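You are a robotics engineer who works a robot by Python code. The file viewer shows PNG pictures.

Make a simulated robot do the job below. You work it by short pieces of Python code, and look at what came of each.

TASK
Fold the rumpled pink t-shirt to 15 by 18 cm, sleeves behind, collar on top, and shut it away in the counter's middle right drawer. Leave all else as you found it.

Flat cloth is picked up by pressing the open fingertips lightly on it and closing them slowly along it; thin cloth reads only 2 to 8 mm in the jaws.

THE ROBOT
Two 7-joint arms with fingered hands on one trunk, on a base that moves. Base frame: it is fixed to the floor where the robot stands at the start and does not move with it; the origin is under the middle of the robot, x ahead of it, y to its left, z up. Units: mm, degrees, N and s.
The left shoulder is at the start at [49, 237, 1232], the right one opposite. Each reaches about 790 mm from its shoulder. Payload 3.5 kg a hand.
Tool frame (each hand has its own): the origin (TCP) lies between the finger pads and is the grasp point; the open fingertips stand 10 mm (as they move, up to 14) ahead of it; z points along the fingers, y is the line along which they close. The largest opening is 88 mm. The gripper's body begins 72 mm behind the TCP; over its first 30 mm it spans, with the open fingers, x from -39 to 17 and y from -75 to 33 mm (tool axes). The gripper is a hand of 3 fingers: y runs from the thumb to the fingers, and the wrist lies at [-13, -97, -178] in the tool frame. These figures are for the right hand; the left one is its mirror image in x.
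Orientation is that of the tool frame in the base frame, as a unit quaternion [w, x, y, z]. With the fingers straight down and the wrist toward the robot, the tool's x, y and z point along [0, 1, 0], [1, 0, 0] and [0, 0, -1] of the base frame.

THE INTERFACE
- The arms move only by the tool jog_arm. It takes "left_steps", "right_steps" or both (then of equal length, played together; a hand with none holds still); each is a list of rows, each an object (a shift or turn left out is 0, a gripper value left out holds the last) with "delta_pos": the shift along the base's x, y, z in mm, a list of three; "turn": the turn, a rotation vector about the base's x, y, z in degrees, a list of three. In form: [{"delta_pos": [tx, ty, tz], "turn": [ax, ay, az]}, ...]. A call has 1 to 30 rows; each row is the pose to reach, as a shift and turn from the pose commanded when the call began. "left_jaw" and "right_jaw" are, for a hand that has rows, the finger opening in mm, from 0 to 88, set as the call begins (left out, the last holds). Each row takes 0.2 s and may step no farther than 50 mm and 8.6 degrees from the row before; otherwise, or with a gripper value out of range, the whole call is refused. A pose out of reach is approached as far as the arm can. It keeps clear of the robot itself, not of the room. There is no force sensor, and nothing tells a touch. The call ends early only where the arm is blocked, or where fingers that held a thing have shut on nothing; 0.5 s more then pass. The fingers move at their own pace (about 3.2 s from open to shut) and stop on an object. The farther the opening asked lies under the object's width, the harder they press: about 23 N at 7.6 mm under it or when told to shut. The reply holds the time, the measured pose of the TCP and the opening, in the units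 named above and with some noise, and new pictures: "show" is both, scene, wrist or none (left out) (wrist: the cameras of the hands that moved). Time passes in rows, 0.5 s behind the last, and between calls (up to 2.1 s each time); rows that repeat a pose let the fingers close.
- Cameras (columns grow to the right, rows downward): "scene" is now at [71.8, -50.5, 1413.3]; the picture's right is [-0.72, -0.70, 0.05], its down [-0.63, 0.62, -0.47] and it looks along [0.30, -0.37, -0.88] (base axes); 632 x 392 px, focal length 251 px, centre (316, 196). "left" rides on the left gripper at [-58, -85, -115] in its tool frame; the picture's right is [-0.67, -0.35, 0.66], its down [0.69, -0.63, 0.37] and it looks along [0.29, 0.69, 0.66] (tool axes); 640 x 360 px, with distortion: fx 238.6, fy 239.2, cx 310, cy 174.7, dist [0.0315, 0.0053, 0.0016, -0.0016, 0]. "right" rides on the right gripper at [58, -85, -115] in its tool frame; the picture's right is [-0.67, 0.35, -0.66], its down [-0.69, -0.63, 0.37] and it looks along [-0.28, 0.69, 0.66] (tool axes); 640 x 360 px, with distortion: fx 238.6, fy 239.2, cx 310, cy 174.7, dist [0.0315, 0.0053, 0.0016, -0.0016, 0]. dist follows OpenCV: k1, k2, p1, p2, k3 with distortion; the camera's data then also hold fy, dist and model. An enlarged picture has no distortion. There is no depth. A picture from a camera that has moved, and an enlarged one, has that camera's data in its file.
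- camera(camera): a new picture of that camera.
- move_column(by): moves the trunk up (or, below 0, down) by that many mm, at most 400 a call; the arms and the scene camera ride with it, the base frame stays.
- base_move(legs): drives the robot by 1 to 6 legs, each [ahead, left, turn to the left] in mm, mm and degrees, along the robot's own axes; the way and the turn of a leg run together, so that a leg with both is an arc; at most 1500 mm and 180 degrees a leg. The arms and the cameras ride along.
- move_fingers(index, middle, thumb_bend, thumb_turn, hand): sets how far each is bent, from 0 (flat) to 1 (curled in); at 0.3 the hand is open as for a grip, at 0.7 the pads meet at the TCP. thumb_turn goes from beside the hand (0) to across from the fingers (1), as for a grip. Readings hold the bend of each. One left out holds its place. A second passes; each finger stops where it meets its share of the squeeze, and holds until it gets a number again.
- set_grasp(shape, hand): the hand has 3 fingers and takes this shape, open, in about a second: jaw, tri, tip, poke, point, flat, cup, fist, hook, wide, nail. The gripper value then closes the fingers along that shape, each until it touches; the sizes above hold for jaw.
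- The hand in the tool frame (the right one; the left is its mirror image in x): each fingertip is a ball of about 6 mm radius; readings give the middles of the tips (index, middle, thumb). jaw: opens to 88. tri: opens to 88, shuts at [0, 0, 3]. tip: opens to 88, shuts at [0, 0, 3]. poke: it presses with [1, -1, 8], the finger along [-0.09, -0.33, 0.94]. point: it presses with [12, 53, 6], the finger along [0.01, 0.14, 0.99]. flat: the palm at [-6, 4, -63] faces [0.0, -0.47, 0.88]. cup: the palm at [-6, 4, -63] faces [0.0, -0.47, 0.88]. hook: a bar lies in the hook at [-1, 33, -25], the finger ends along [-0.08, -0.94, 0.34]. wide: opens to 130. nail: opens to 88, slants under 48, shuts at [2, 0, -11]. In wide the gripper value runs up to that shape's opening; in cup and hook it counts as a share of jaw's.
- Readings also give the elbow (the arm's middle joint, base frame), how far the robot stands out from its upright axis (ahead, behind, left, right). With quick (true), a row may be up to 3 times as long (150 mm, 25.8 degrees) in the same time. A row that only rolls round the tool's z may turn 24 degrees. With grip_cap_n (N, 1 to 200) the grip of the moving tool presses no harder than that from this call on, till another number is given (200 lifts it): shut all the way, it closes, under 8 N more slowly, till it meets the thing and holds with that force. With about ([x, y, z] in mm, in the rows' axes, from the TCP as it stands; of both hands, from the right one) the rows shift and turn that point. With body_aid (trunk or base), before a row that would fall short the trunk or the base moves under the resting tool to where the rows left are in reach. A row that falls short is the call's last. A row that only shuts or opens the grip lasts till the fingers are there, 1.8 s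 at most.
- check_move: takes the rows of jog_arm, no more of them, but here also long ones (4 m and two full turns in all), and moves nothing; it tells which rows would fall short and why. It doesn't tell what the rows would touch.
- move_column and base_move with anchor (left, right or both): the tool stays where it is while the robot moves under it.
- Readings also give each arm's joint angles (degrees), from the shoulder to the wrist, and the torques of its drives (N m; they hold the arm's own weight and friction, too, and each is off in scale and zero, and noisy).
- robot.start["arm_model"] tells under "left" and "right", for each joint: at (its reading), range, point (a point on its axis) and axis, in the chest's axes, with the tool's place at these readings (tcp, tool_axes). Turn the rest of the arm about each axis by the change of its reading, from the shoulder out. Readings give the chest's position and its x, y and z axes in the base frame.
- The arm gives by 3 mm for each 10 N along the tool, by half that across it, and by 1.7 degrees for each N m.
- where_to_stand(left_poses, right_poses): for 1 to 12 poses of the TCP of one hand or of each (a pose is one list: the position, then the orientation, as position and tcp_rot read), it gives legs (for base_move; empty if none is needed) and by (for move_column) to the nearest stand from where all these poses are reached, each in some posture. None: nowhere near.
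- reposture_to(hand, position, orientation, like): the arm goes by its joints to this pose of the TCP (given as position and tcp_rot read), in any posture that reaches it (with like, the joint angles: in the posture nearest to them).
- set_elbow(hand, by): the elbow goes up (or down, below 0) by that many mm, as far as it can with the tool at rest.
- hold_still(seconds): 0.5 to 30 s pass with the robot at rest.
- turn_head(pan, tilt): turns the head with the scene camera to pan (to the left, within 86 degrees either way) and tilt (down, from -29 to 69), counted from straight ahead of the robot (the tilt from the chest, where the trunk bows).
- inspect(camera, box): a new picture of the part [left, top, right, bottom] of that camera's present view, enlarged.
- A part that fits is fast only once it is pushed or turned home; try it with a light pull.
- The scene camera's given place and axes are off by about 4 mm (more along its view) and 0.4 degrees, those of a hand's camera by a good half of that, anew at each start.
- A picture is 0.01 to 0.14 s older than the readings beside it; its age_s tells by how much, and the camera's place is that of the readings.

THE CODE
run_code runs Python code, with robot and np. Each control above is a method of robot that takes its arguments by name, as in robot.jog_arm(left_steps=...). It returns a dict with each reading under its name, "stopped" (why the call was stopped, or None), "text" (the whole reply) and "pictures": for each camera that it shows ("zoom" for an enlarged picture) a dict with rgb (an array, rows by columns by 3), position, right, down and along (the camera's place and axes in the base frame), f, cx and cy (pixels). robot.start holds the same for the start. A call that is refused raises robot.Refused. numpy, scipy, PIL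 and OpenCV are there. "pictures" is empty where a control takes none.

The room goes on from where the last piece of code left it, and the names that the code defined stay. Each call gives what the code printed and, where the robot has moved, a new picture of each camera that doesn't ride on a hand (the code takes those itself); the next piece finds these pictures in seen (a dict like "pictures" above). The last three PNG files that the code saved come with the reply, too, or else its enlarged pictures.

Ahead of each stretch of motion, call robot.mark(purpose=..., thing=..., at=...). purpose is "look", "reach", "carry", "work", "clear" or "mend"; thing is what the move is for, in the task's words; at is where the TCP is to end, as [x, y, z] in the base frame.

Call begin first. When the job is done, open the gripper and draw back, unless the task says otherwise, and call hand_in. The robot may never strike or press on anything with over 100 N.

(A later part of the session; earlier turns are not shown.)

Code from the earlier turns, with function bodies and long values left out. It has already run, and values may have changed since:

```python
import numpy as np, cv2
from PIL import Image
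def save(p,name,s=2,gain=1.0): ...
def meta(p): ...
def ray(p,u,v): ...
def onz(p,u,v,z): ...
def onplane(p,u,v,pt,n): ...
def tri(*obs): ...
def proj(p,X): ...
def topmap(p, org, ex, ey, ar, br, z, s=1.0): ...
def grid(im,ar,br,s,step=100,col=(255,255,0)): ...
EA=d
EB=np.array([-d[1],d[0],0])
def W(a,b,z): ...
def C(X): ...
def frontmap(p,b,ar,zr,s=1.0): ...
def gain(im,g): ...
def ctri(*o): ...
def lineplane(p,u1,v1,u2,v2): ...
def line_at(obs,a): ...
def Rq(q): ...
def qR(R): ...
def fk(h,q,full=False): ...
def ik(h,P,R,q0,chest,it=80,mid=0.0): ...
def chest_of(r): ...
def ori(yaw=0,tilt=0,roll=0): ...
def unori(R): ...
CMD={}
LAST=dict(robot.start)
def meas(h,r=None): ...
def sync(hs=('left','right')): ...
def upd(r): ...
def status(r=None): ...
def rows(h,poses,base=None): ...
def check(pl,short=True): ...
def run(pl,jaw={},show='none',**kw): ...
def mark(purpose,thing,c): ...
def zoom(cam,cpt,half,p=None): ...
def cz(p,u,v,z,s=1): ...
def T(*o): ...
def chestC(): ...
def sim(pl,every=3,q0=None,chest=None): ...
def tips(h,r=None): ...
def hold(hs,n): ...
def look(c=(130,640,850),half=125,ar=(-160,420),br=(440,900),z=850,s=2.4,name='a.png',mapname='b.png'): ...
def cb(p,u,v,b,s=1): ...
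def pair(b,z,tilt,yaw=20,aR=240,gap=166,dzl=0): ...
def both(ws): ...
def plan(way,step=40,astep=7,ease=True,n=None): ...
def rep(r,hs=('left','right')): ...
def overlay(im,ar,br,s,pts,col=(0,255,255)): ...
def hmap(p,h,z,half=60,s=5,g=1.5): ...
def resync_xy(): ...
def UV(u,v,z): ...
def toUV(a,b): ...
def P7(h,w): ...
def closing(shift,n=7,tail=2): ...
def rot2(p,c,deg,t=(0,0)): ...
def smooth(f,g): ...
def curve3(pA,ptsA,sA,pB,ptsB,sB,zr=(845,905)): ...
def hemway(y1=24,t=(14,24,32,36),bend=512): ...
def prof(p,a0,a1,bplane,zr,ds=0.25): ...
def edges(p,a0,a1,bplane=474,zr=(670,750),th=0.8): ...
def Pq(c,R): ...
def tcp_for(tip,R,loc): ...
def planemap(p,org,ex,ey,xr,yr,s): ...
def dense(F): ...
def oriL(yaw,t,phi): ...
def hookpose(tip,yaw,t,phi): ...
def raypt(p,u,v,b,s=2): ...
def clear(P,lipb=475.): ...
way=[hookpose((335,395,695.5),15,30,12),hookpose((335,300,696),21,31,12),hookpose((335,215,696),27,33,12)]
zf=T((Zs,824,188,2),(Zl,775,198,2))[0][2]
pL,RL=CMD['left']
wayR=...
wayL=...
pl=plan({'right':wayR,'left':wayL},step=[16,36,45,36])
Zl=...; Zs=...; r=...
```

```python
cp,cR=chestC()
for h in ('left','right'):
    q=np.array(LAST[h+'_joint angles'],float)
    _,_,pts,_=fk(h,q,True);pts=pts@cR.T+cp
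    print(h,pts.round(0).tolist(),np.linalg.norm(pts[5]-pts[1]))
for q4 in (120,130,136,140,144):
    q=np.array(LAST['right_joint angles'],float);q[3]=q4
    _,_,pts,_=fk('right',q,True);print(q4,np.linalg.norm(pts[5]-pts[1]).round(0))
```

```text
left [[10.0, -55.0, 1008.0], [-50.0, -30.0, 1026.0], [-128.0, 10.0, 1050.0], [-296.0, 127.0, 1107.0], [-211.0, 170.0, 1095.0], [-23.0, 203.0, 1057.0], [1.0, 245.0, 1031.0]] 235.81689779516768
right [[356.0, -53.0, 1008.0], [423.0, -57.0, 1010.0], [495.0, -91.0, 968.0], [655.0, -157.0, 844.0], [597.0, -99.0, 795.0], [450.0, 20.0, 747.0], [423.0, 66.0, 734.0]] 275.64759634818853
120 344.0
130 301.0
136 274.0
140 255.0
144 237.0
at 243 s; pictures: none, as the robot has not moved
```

```python
mark('clear','let go of the middle right drawer',(341,173,730))
r=upd(robot.move_column(by=60,anchor='left'));sync();status(r);print(r['stopped'])
cp,cR=chestC()
for h in ('left','right'):
    q=np.array(LAST[h+'_joint angles'],float)
    _,_,pts,_=fk(h,q,True);pts=pts@cR.T+cp
    print(h,pts[1].round(0),np.linalg.norm(pts[5]-pts[1]))
wayR=[(np.array([312,290,765.]),ori(18,27,4)),(np.array([282,362,835.]),ori(19,18)),(np.array([262,408,905.]),ori(21,12)),(np.array([246,470,922.]),ori(22,8))]
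wayL=[(np.array([80,362,935.]),ori(-28,22)),(np.array([92,392,933.]),ori(-26,18)),(np.array([106,428,929.]),ori(-24,13)),(np.array([122,470,922.]),ori(-22,8))]
pl=plan({'right':wayR,'left':wayL},step=[42,45,42,34])
sim(pl,3);check(pl)
```

```text
left [ 70.4 339.5 934.5] [-29.7  25.2  -0.1] err [0. 0. 0.] grip 35.3 q [93, 78, -87, 138, 34, -55, 102] elbow [-285.  123. 1140.]
right [341.  172.4 728. ] [18.9 38.1 13.8] err [0. 0. 0.] grip 88.2 q [-22, 39, -24, 130, -24, -8, 57] elbow [ 603. -216.  875.]
t 244.4 base [ 183. -157.] 0.2 chest [ 185. -120. 1087.] travel [-168.0, 286.0]
None
left [ -51.  -59. 1094.] 266.9548934815902
right [ 423.  -87. 1083.] 299.41794044232836
right 0 [338. 189. 730.] [19. 37. 12.] e0 [-17, 41, -26, 130, -21, -15, 59] elb [ 610. -191.  868.] wr [444.  36. 809.]
right 3 [309. 298. 769.] [18. 26.  4.] e0 [15, 42, -34, 131, 12, -61, 64] elb [607. -27. 843.] wr [383. 148. 885.]
right 6 [274. 379. 864.] [20. 16. -0.] e0 [44, 35, -30, 122, 49, -95, 66] elb [552. 117. 878.] wr [ 334.  250. 1009.]
right 9 [249. 456. 921.] [22.  9. -0.] e0 [64, 32, -30, 100, 65, -99, 61] elb [508. 193. 947.] wr [ 306.  346. 1082.]
right 10 [246. 470. 922.] [22.  8. -0.] e0 [67, 31, -30, 95, 66, -97, 59] elb [502. 200. 955.] wr [ 303.  363. 1085.]
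left 0 [ 71. 341. 935.] [-30.  25.  -0.] e0 [92, 77, -86, 137, 35, -56, 101] elb [-285.  129. 1135.] wr [ -20.  206. 1055.]
left 3 [ 81. 364. 935.] [-28.  22.  -0.] e0 [93, 72, -83, 131, 45, -58, 96] elb [-269.  147. 1132.] wr [  -3.  233. 1065.]
left 6 [ 97. 404. 932.] [-25.  16.  -0.] e0 [96, 65, -82, 119, 57, -59, 89] elb [-237.  176. 1131.] wr [  24.  281. 1076.]
left 9 [119. 461. 924.] [-22.   9.  -0.] e0 [99, 53, -83, 99, 72, -60, 77] elb [-186.  209. 1128.] wr [  60.  351. 1084.]
left 10 [122. 470. 922.] [-22.   8.   0.] e0 [99, 51, -82, 95, 74, -60, 74] elb [-177.  214. 1125.] wr [  65.  363. 1085.]
11 rows: every row is in reach
at 244 s; pictures: scene
```

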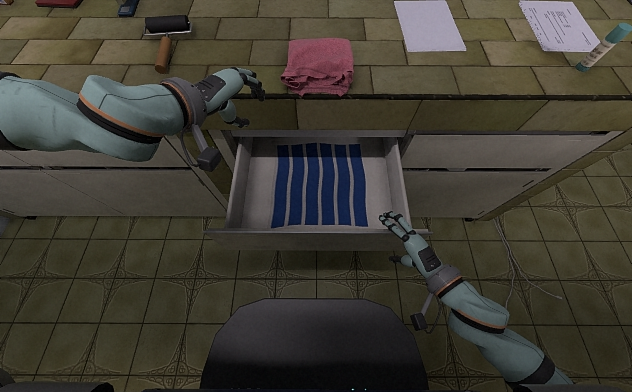

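```python
Zb2=zoom('scene',(185,530,865),60);save(Zb2,'z.png',2,1.5)
wayR=[(np.array([332,208,756.]),ori(18,35,11)),(np.array([308,295,785.]),ori(18,26,4)),(np.array([282,362,840.]),ori(19,18)),(np.array([262,408,905.]),ori(21,12)),(np.array([246,468,922.]),ori(22,8))]
wayL=[(np.array([73,347,935.]),ori(-29,24)),(np.array([81,365,935.]),ori(-28,22)),(np.array([92,392,933.]),ori(-26,18)),(np.array([106,428,929.]),ori(-24,13)),(np.array([122,468,922.]),ori(-22,8))]
pl=plan({'right':wayR,'left':wayL},step=[30,42,45,42,34])
print([(p_+R_.apply([0,-50,1]))[1:].round(0).tolist() for p_,R_ in pl['right'][:5]])
mark('reach','shoulder corners of the folded t-shirt',(246,500,857))
if check(pl):
    r=run(pl,{'right':42,'left':42});status(r)
    Zr=zoom('right',(215,505,865),150);save(Zr,'w.png',2,1.5)
    Zl=zoom('left',(155,505,865),150);save(Zl,'w2.png',2,1.9)
```

```text
[[143.0, 705.0], [165.0, 724.0], [197.0, 739.0], [236.0, 754.0], [271.0, 776.0]]
11 rows: every row is in reach
left [121.  466.8 922.5] [-22.5   8.2  -0.2] err [-1.  -1.2  0.5] grip 40.7 q [108, 53, -95, 97, 74, -51, 78] elbow [-171.  207. 1166.]
right [245.6 468.3 922.3] [22.   7.7 -0.1] err [-0.4  0.3  0.3] grip 40.7 q [65, 28, -26, 96, 64, -102, 58] elbow [489. 195. 943.]
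t 247.9 base [ 183. -157.] 0.2 chest [ 184. -118. 1088.] travel [-168.0, 286.0]
at 248 s; pictures: scene, z.png, w.png, w2.png
```

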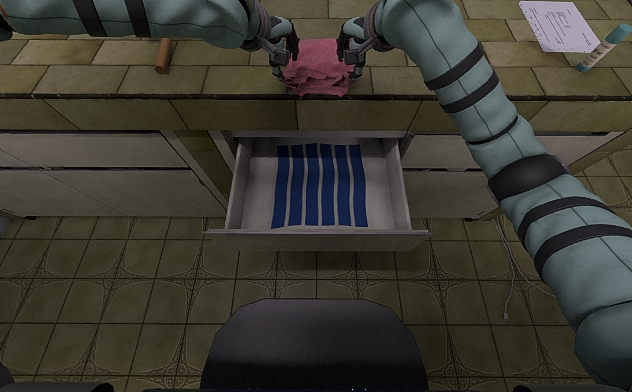

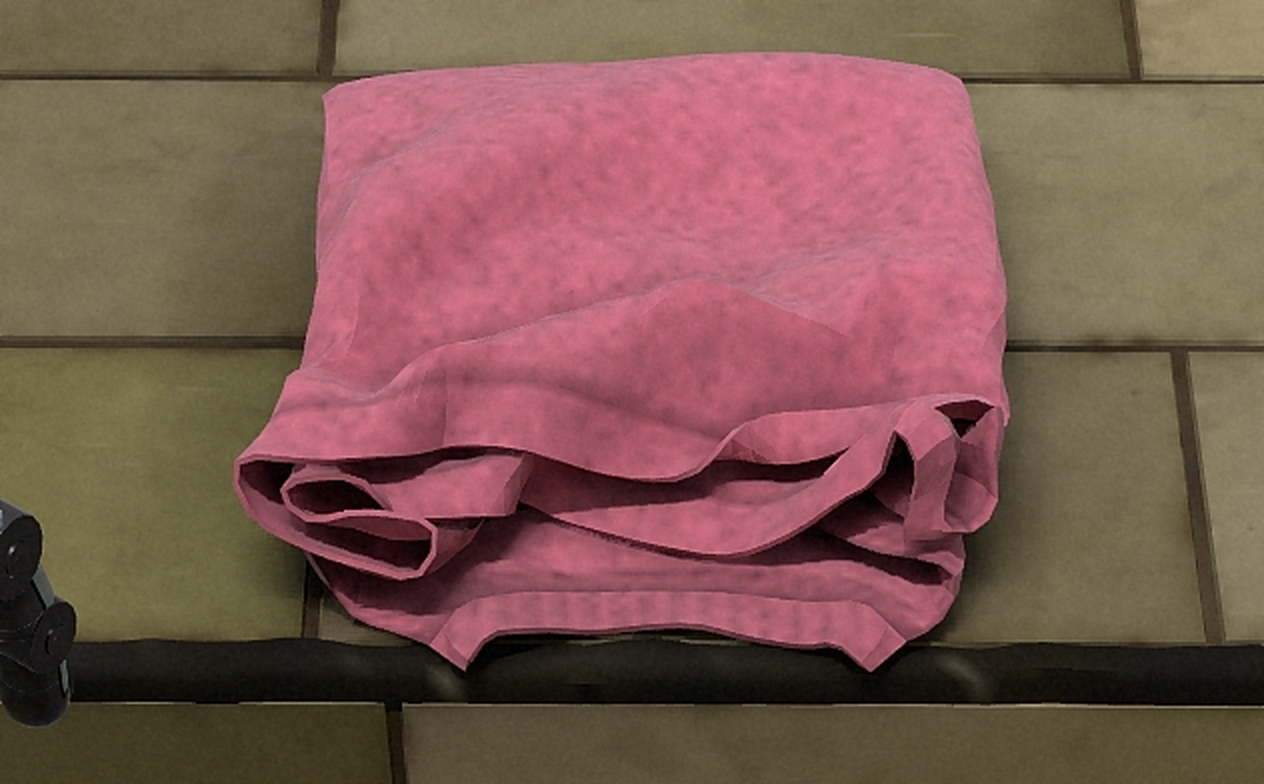

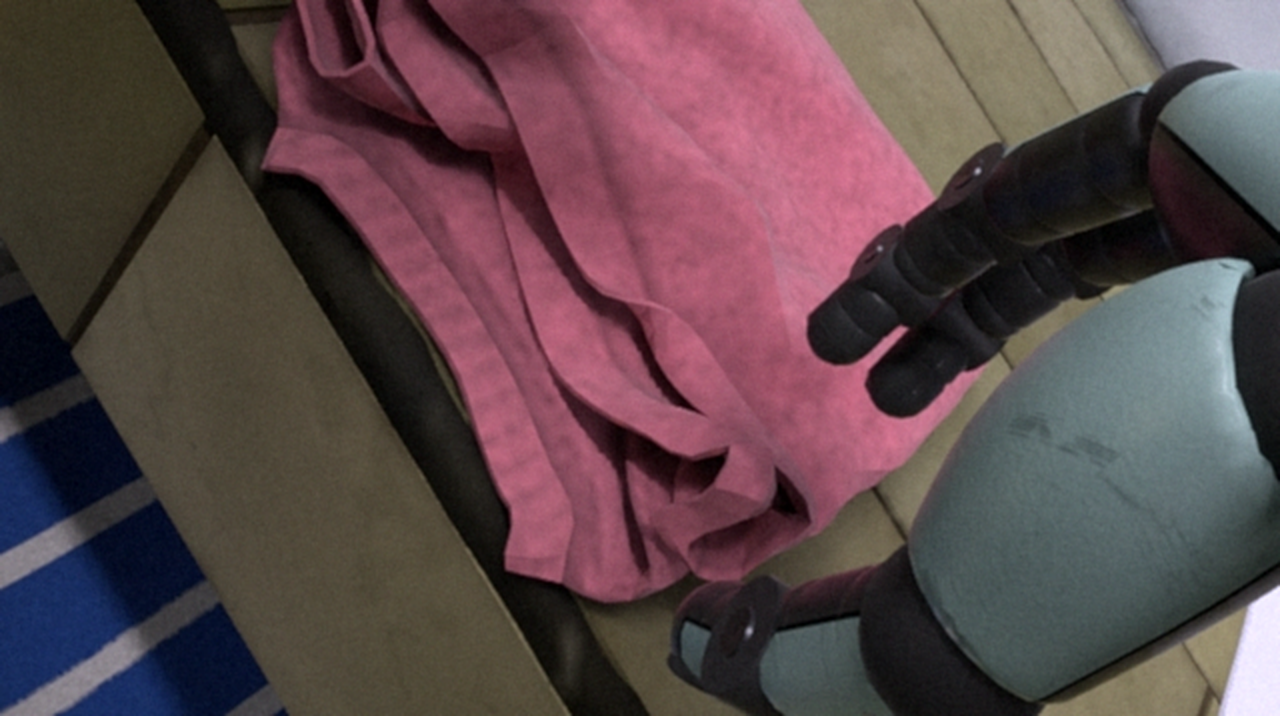

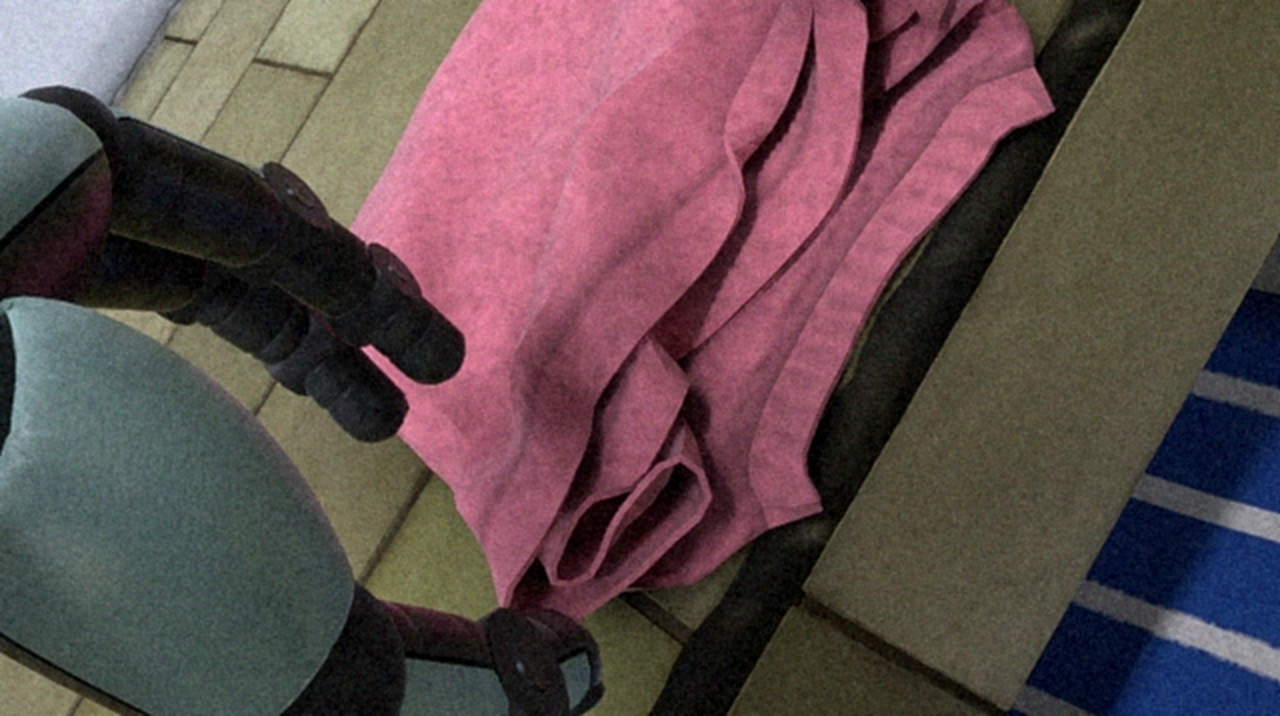

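```python
pts={'neckL':[(Zb2,468,670,2),(Zl,822,512,2),(Zr,263,168,2)],'neckR':[(Zb2,871,671,2),(Zl,1054,110,2),(Zr,505,570,2)],
'neckbaseL':[(Zb2,432,643,2),(Zl,768,527,2),(Zr,278,128,2)],'neckbaseR':[(Zb2,906,640,2),(Zl,1035,68,2),(Zr,563,583,2)],
'flapL':[(Zb2,432,523,2),(Zl,678,460,2),(Zr,366,60,2)],
'hemcornerL':[(Zb2,236,462,2),(Zl,503,603,2)],
'hemtopmid':[(Zb2,725,437,2),(Zl,728,140,2),(Zr,655,305,2)],
'hemtopR':[(Zb2,995,403,2),(Zr,808,520,2)],
'hemR2':[(Zb2,895,430,2),(Zr,727,452,2)],
'hemR3':[(Zb2,905,537,2),(Zr,655,520,2)],
'hemR4':[(Zb2,975,535,2),(Zr,700,578,2)],
'hemtopL':[(Zb2,533,457,2),(Zl,648,333,2),(Zr,515,128,2)],
'shR':[(Zb2,940,620,2),(Zr,625,600,2)],'shL':[(Zb2,350,618,2),(Zl,690,585,2)]}
for k,v in pts.items(): print(k,T(*v))
Zl2=zoom('left',(128,490,865),80);save(Zl2,'w2.png',2,1.9)
Zr2=zoom('right',(240,495,868),70);save(Zr2,'w.png',2,1.6)
```

```text
neckL (array([147.6, 468. , 844.2]), [1.9, 2.2, 0.4])
neckR (array([236.9, 468.2, 844.8]), [0.7, 0.7, 0.7])
neckbaseL (array([139.7, 475.7, 844.5]), [1.8, 1.9, 0.3])
neckbaseR (array([244.9, 475.9, 846.3]), [0.9, 1.0, 1.1])
flapL (array([141.2, 482.4, 869.5]), [1.8, 1.8, 0.4])
hemcornerL (array([101.1, 488.1, 881.8]), [1.4, 1.4])
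hemtopmid (array([206. , 516.7, 866.4]), [1.9, 1.2, 0.8])
hemtopR (array([261.2, 509.2, 879.5]), [0.3, 0.3])
hemR2 (array([240. , 498.8, 880.7]), [0.7, 0.7])
hemR3 (array([244.3, 494.2, 858. ]), [0.9, 0.9])
hemR4 (array([259.9, 498.3, 855.3]), [0.8, 0.8])
hemtopL (array([161.1, 507.4, 867.3]), [2.1, 1.3, 0.9])
shR (array([255.5, 494.5, 835.7]), [1.9, 1.9])
shL (array([121.5, 482.3, 846.1]), [1.7, 1.7])
at 248 s; pictures: w2.png, w.png
```

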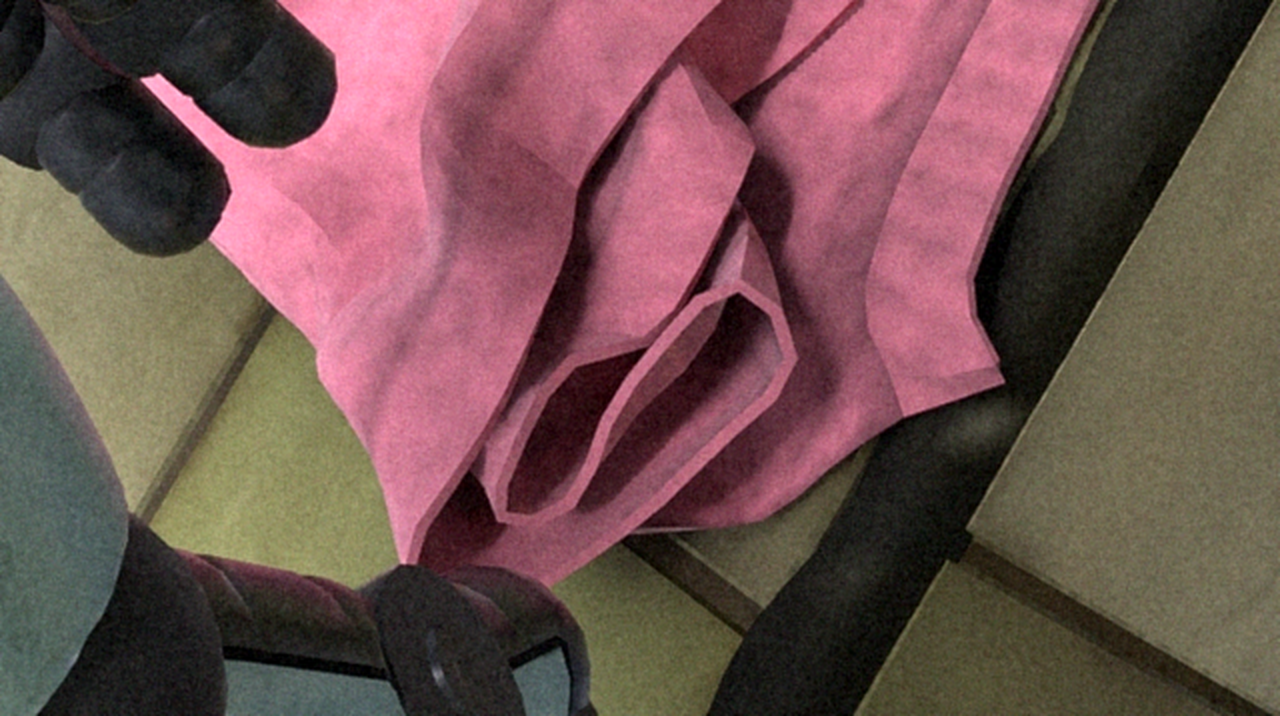

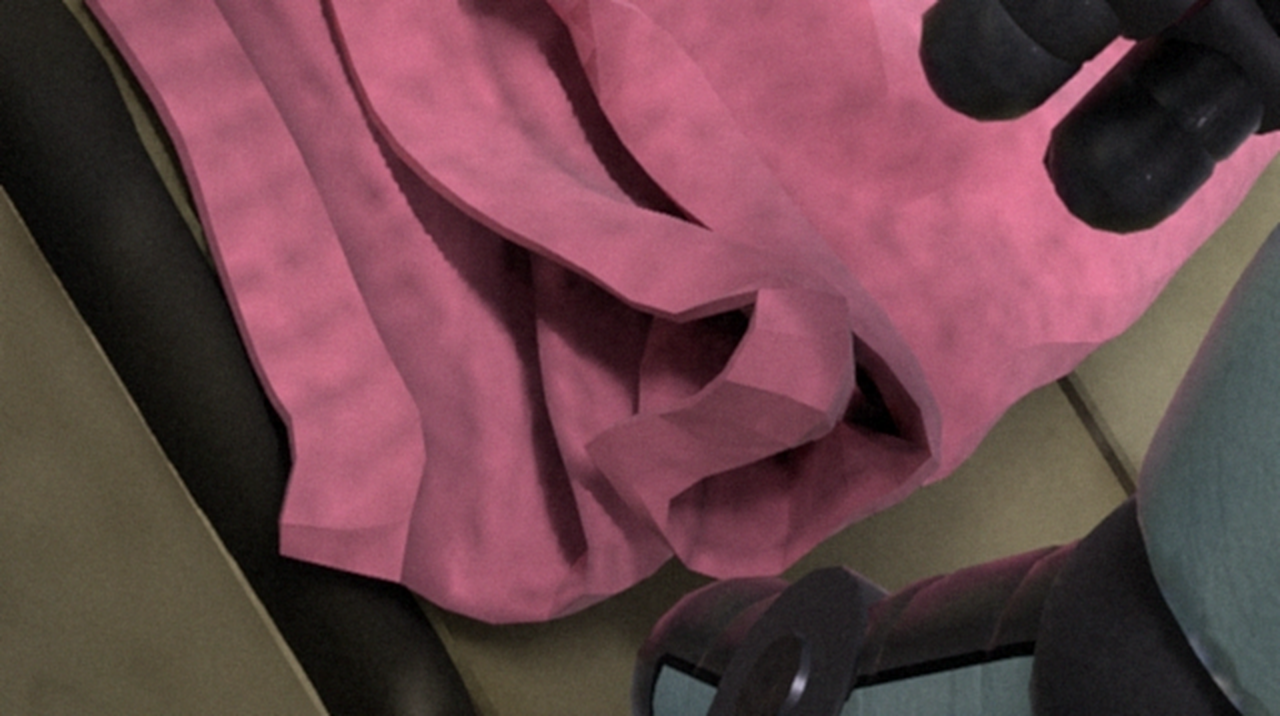

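```python
way={'left':[((130,492,900),ori(-20,8)),((131,497,875),ori(-20,8)),((131,497,856.2),ori(-20,8))],
     'right':[((245,492,900),ori(20,8)),((245,497,875),ori(20,8)),((245,497,856.2),ori(20,8))]}
pl=plan(way,step=[22,15,8])
for h in pl: pl[h]+=[pl[h][-1]]
mark('reach','shoulder corners of the folded t-shirt',(245,497,856))
if check(pl):
    r=run(pl);status(r);print(tips('left'),tips('right'))
    Zr=zoom('right',(240,495,858),90);save(Zr,'w.png',2,1.5)
    Zl=zoom('left',(135,495,858),90);save(Zl,'w2.png',2,1.9)
    Zs=zoom('scene',(185,520,865),70);save(Zs,'z.png',2,1.5)
```

```text
8 rows: every row is in reach
left [130.7 495.4 858.4] [-20.2   8.2   0.2] err [-0.3 -1.6  2.2] grip 41.4 q [101, 44, -95, 86, 66, -48, 80] elbow [-143.  226. 1120.]
right [244.9 496.9 858.8] [20.   8.  -0.1] err [-0.1 -0.1  2.6] grip 41.8 q [62, 25, -29, 86, 54, -87, 51] elbow [480. 186. 925.]
t 250.0 base [ 183. -157.] 0.2 chest [ 185. -119. 1088.] travel [-168.0, 286.0]
[[144.1 519.1 858.5]
 [131.4 524.3 859.1]
 [121.3 470.3 852.4]] [[231.  520.8 858.7]
 [243.8 525.6 859.5]
 [254.1 471.8 853.2]]
at 250 s; pictures: scene, w.png, w2.png, z.png
```

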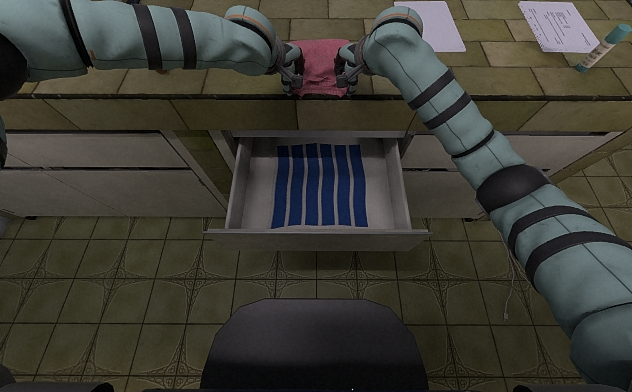

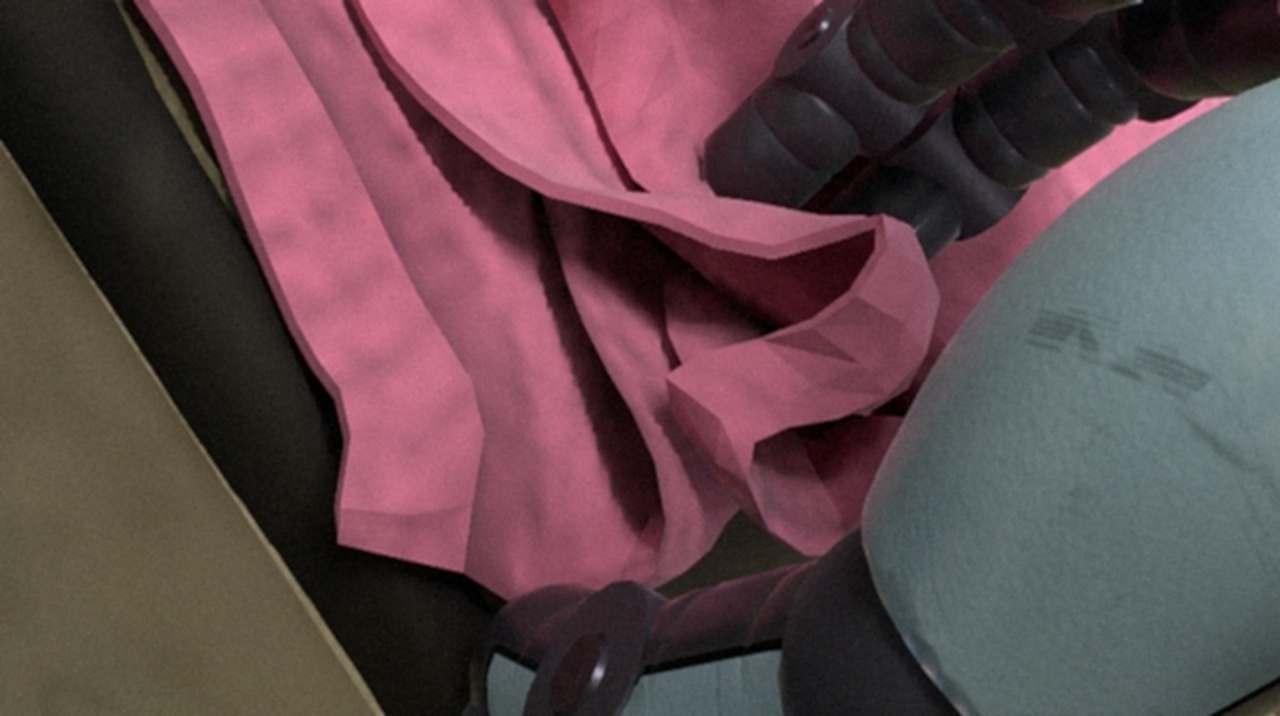

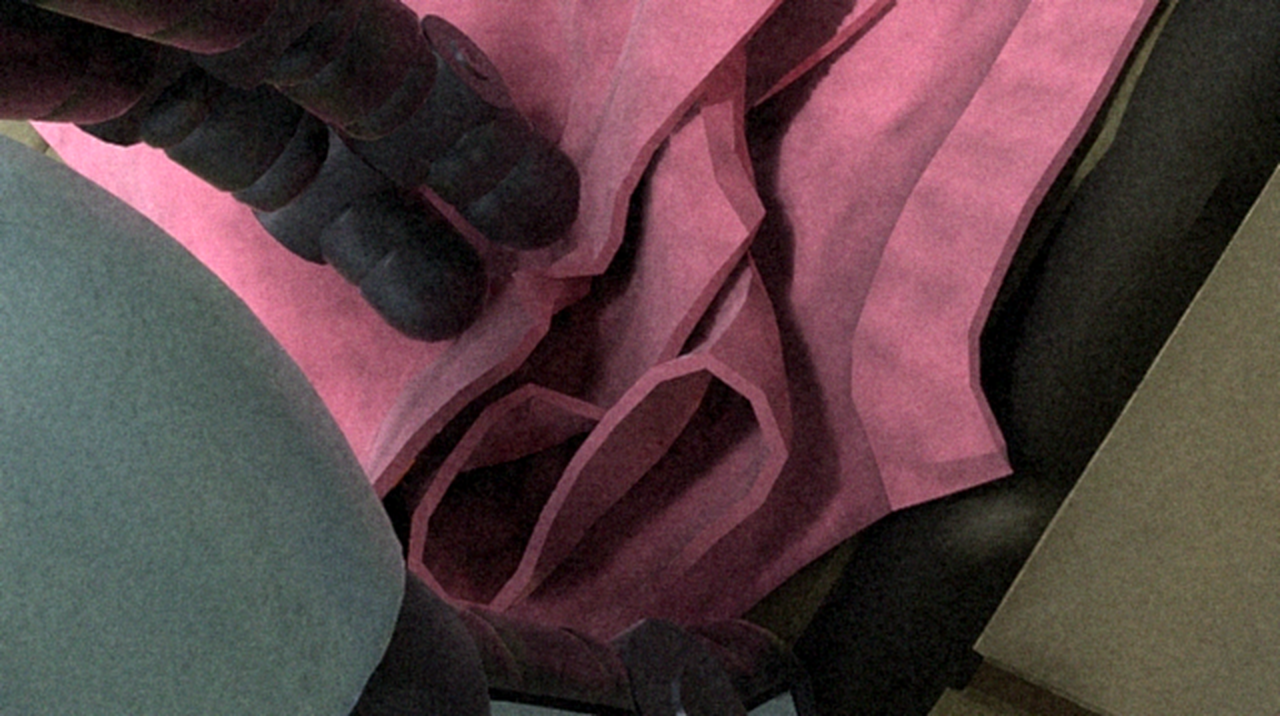

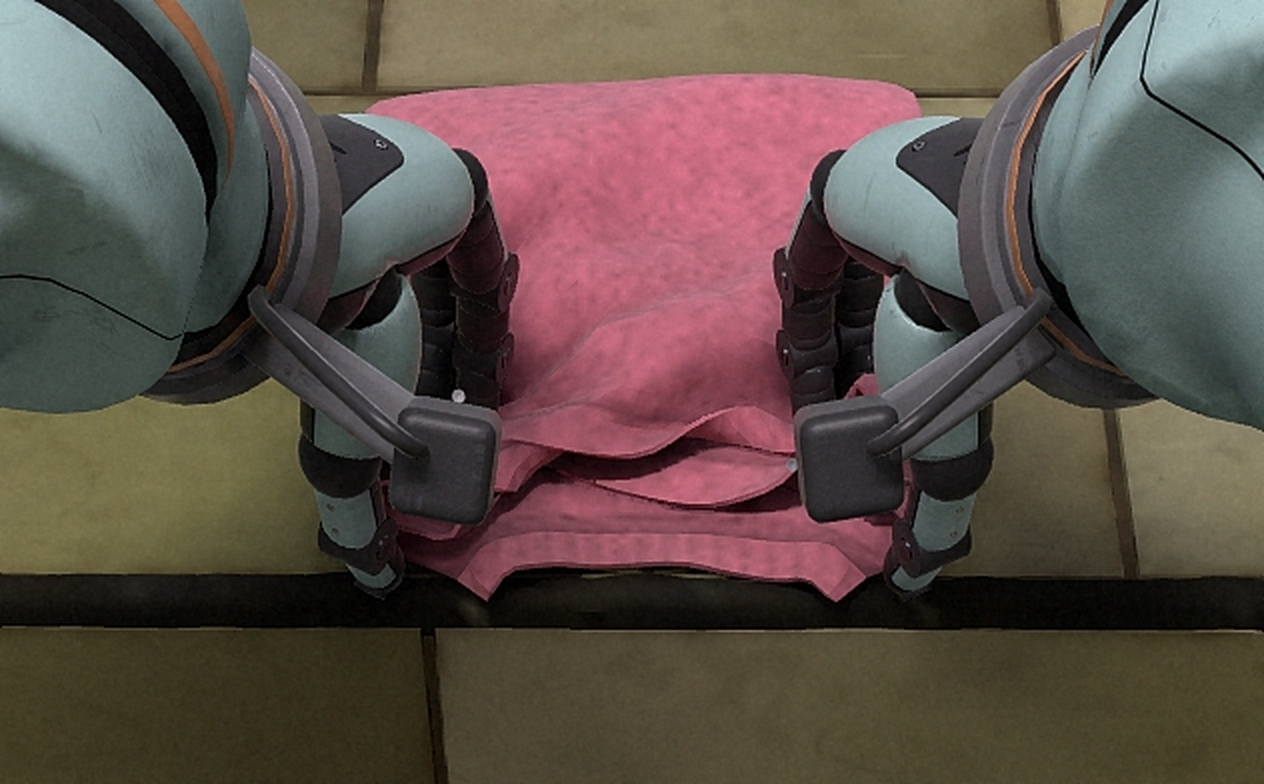

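```python
fr=[0.07,0.21,0.36,0.51,0.66,0.8,0.93,1,1,1]
pl={'left':[(np.array([131+1*f,497+16*f,856.2-1.4*f]),ori(-20,8+6*f)) for f in fr],
    'right':[(np.array([245-2*f,497+16*f,856.2-1.4*f]),ori(20,8+6*f)) for f in fr]}
mark('work','pinch the shoulder corners of the folded t-shirt',(243,513,855))
r=run(pl,{'left':0,'right':0});status(r)
print(LAST['left_fingertips'],LAST['right_fingertips'])
Zr=zoom('right',(235,510,862),100);save(Zr,'w.png',2,1.5)
Zl=zoom('left',(140,510,862),100);save(Zl,'w2.png',2,1.9)
Zs=zoom('scene',(185,520,865),70);save(Zs,'z.png',2,1.5)
```

```text
left [132.8 510.5 859.4] [-20.5  14.1  -0.1] err [ 0.8 -2.5  4.6] grip 1.9 q [98, 44, -92, 86, 55, -46, 84] elbow [-147.  225. 1103.]
right [241.3 512.4 859.5] [20.  14.1  0. ] err [-1.7 -0.6  4.7] grip 3.8 q [61, 25, -30, 85, 47, -78, 48] elbow [481. 181. 919.]
t 252.7 base [ 183. -157.] 0.2 chest [ 184. -121. 1088.] travel [-168.0, 286.0]
[[-3.9, 5.8, 2.9], [9.6, 5.2, 3.5], [-0.5, -8.2, 1.8]] [[3.2, 6.0, 3.9], [-9.0, 6.3, 3.1], [-0.3, -11.7, 2.7]]
at 254 s; pictures: scene, w.png, w2.png, z.png
```

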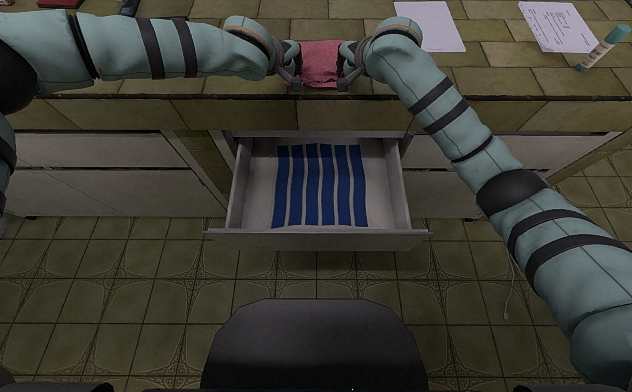

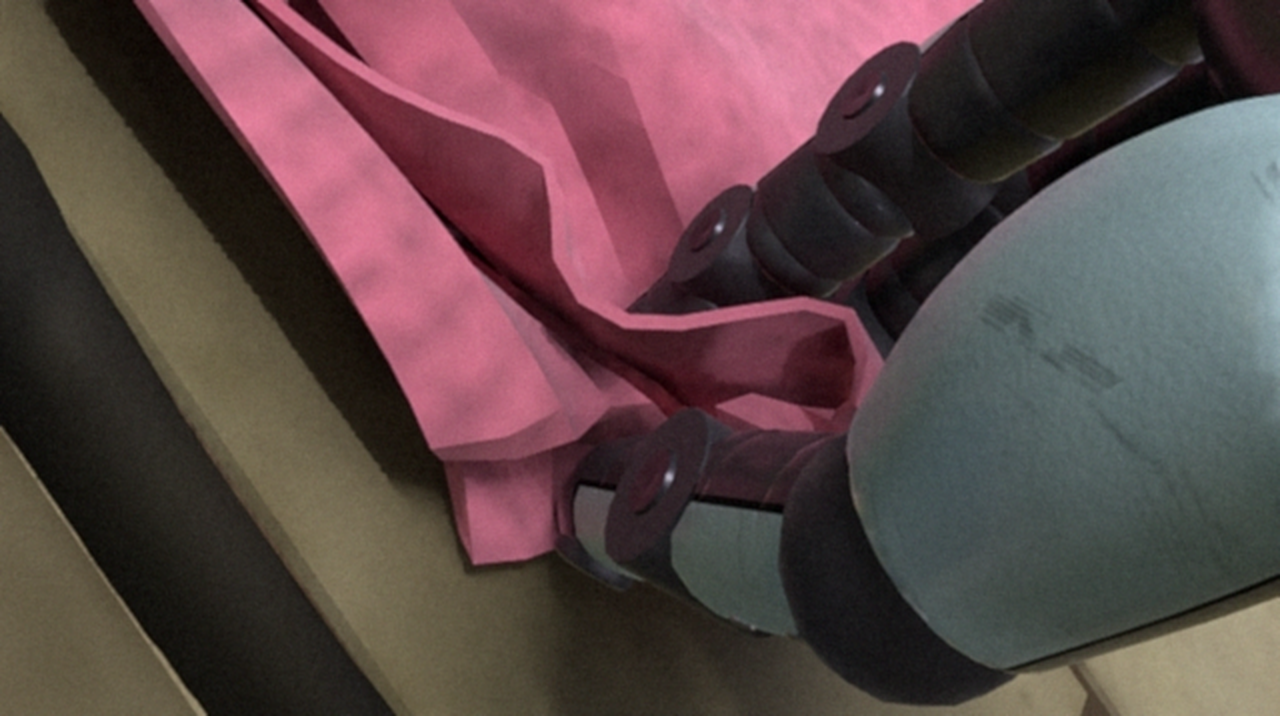

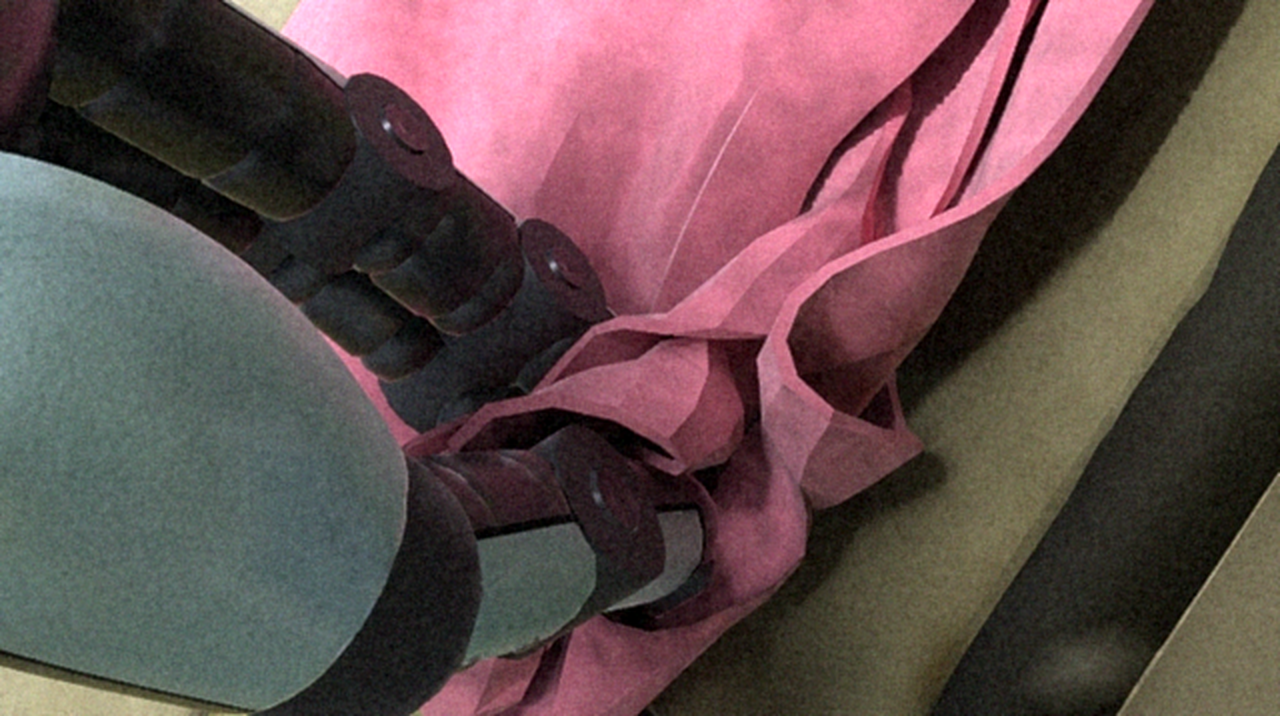

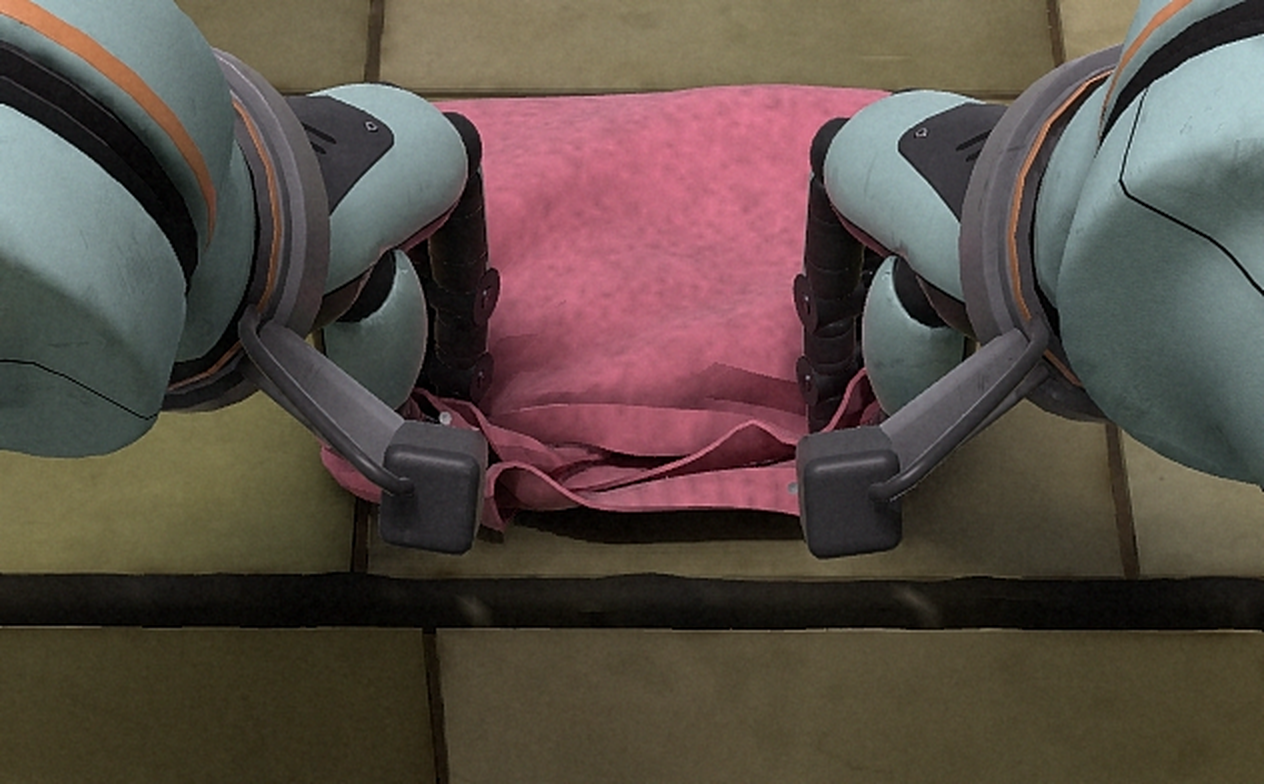

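```python
way={'left':[((132,512,876),ori(-20,14)),((131,510,905),ori(-20,14))],
     'right':[((243,512,876),ori(20,14)),((243,510,905),ori(20,14))]}
pl=plan(way,step=[11,15])
mark('carry','folded t-shirt into the middle right drawer',(243,420,566))
r=run(pl);status(r)
print(LAST['left_fingertips'],LAST['right_fingertips'])
Zr=zoom('right',(215,515,885),150);save(Zr,'w.png',2,1.6)
Zl=zoom('left',(160,515,885),150);save(Zl,'w2.png',2,2.0)
Zs=zoom('scene',(185,520,880),70);save(Zs,'z.png',2,1.6)
```

```text
left [130.  508.3 906.2] [-20.4  13.9  -0. ] err [-1.  -1.7  1.2] grip 0.0 q [104, 48, -93, 89, 63, -48, 82] elbow [-155.  220. 1138.]
right [242.5 510.3 905.3] [20.  13.8 -0.1] err [-0.5  0.3  0.3] grip 1.1 q [65, 26, -27, 89, 53, -87, 52] elbow [481. 194. 936.]
t 255.3 base [ 183. -157.] 0.2 chest [ 184. -117. 1086.] travel [-168.0, 286.0]
[[-5.8, 4.9, 3.6], [6.7, 3.1, 4.1], [-2.3, -9.0, 3.3]] [[4.8, 4.7, 3.7], [-7.9, 6.9, 3.4], [0.6, -10.3, 2.9]]
at 256 s; pictures: scene, w.png, w2.png, z.png
```

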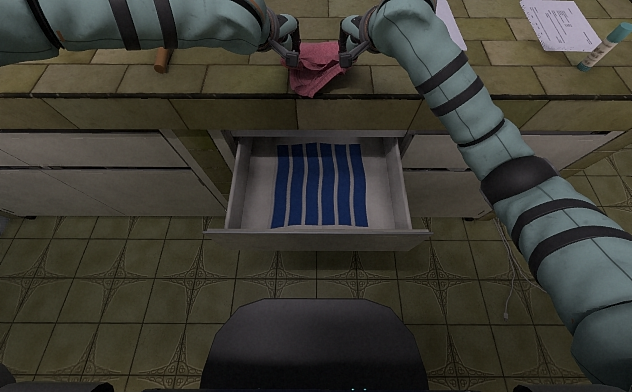

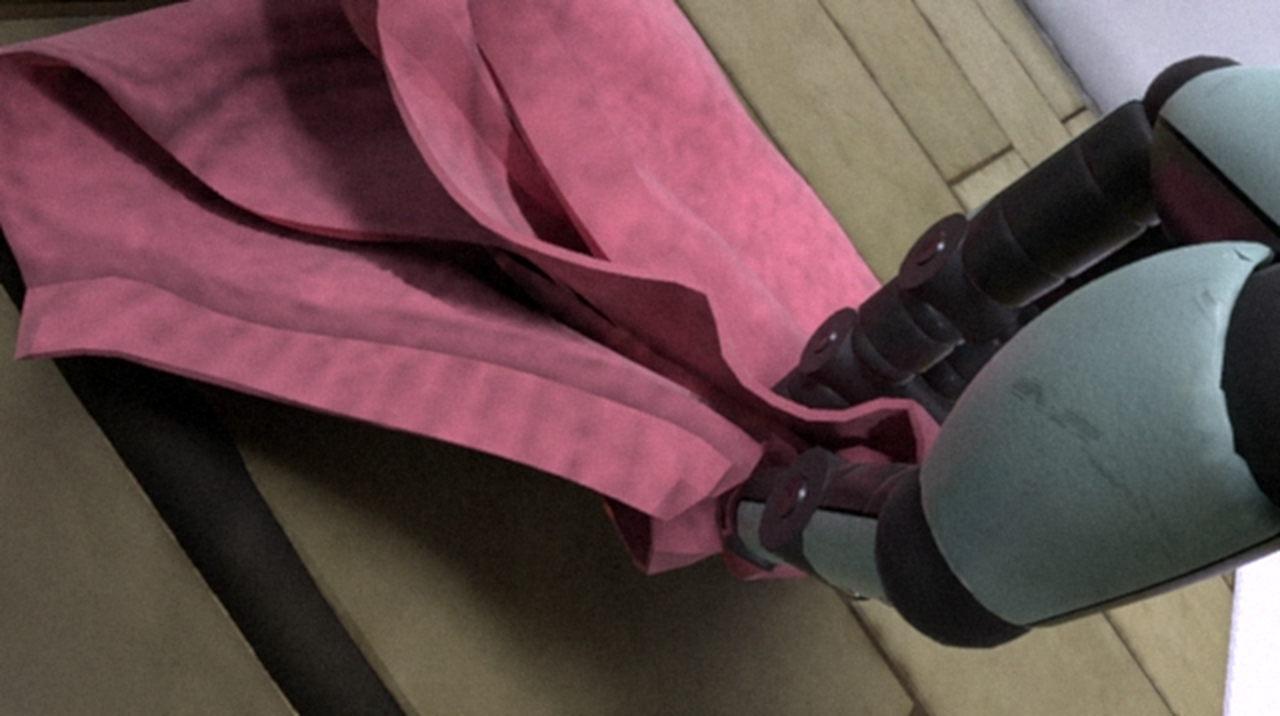

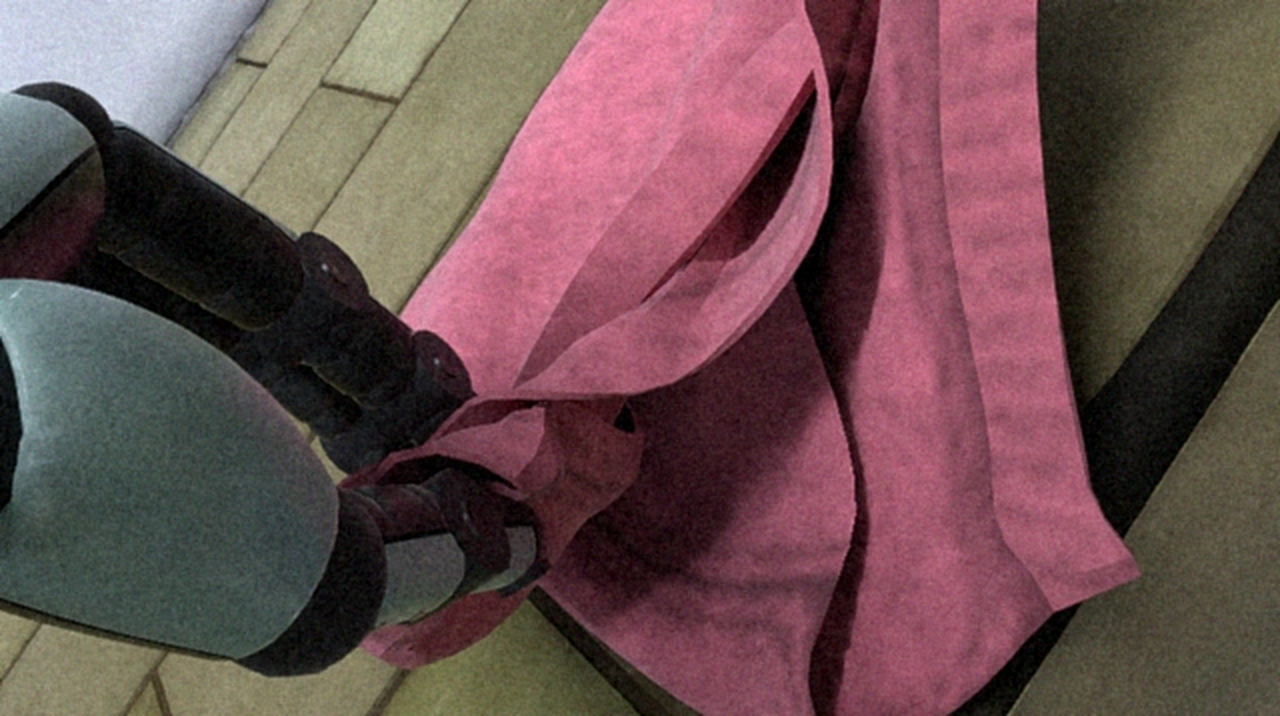

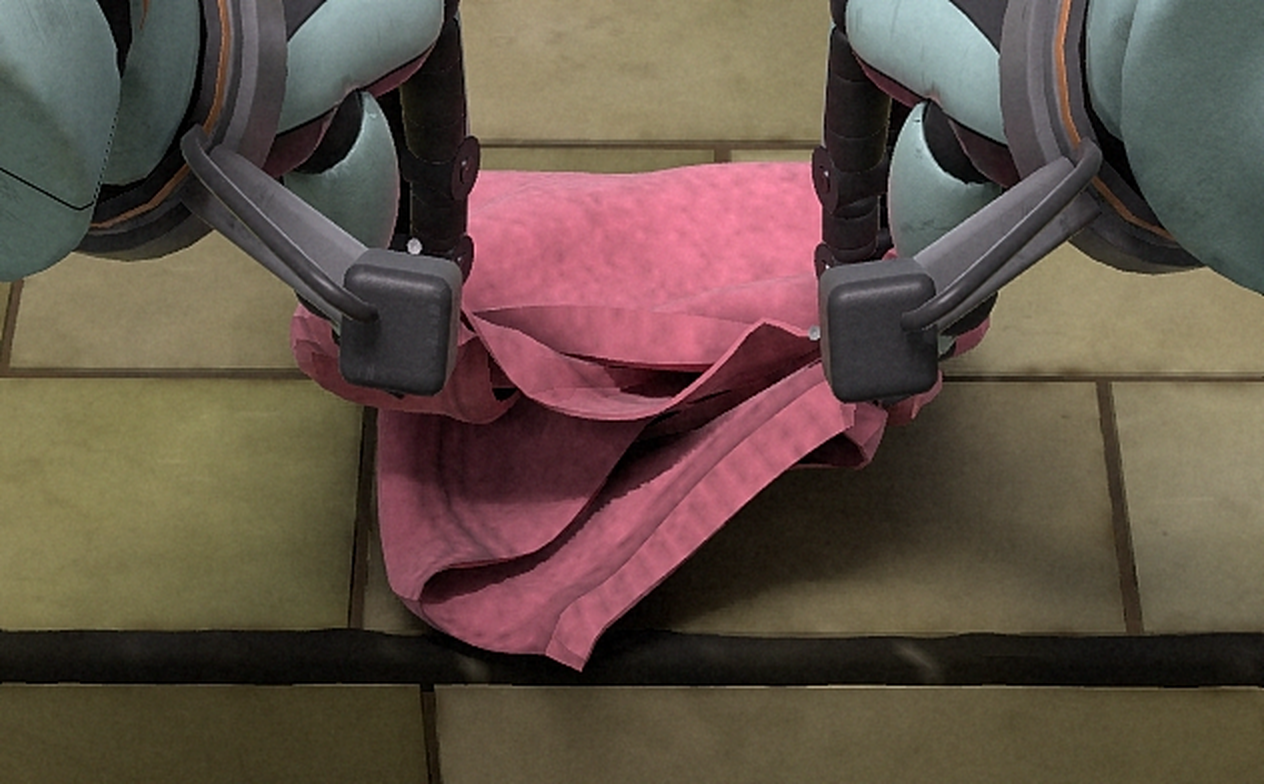

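```python
mark('mend','lay the left corner of the t-shirt back to grip it anew',(134,511,862))
pl=plan({'left':[((134,511,866),ori(-22,8))],'right':[((241,510,866),ori(20,14))]},step=13)
r=run(pl);status(r)
Zr=zoom('right',(190,500,862),150);save(Zr,'w.png',2,1.6)
Zl=zoom('left',(150,500,862),130);save(Zl,'w2.png',2,2.0)
Zs=zoom('scene',(185,520,865),70);save(Zs,'z.png',2,1.6)
```

```text
left [133.3 510.  867.5] [-22.2   7.7   0.1] err [-0.7 -1.   1.5] grip 0.0 q [103, 43, -97, 82, 72, -44, 72] elbow [-134.  228. 1128.]
right [241.  509.7 866.2] [19.9 13.8 -0.1] err [-0.  -0.3  0.2] grip 1.1 q [61, 25, -29, 87, 48, -81, 50] elbow [482. 183. 919.]
t 257.8 base [ 183. -157.] 0.2 chest [ 185. -118. 1087.] travel [-168.0, 286.0]
at 258 s; pictures: scene, w.png, w2.png, z.png
```

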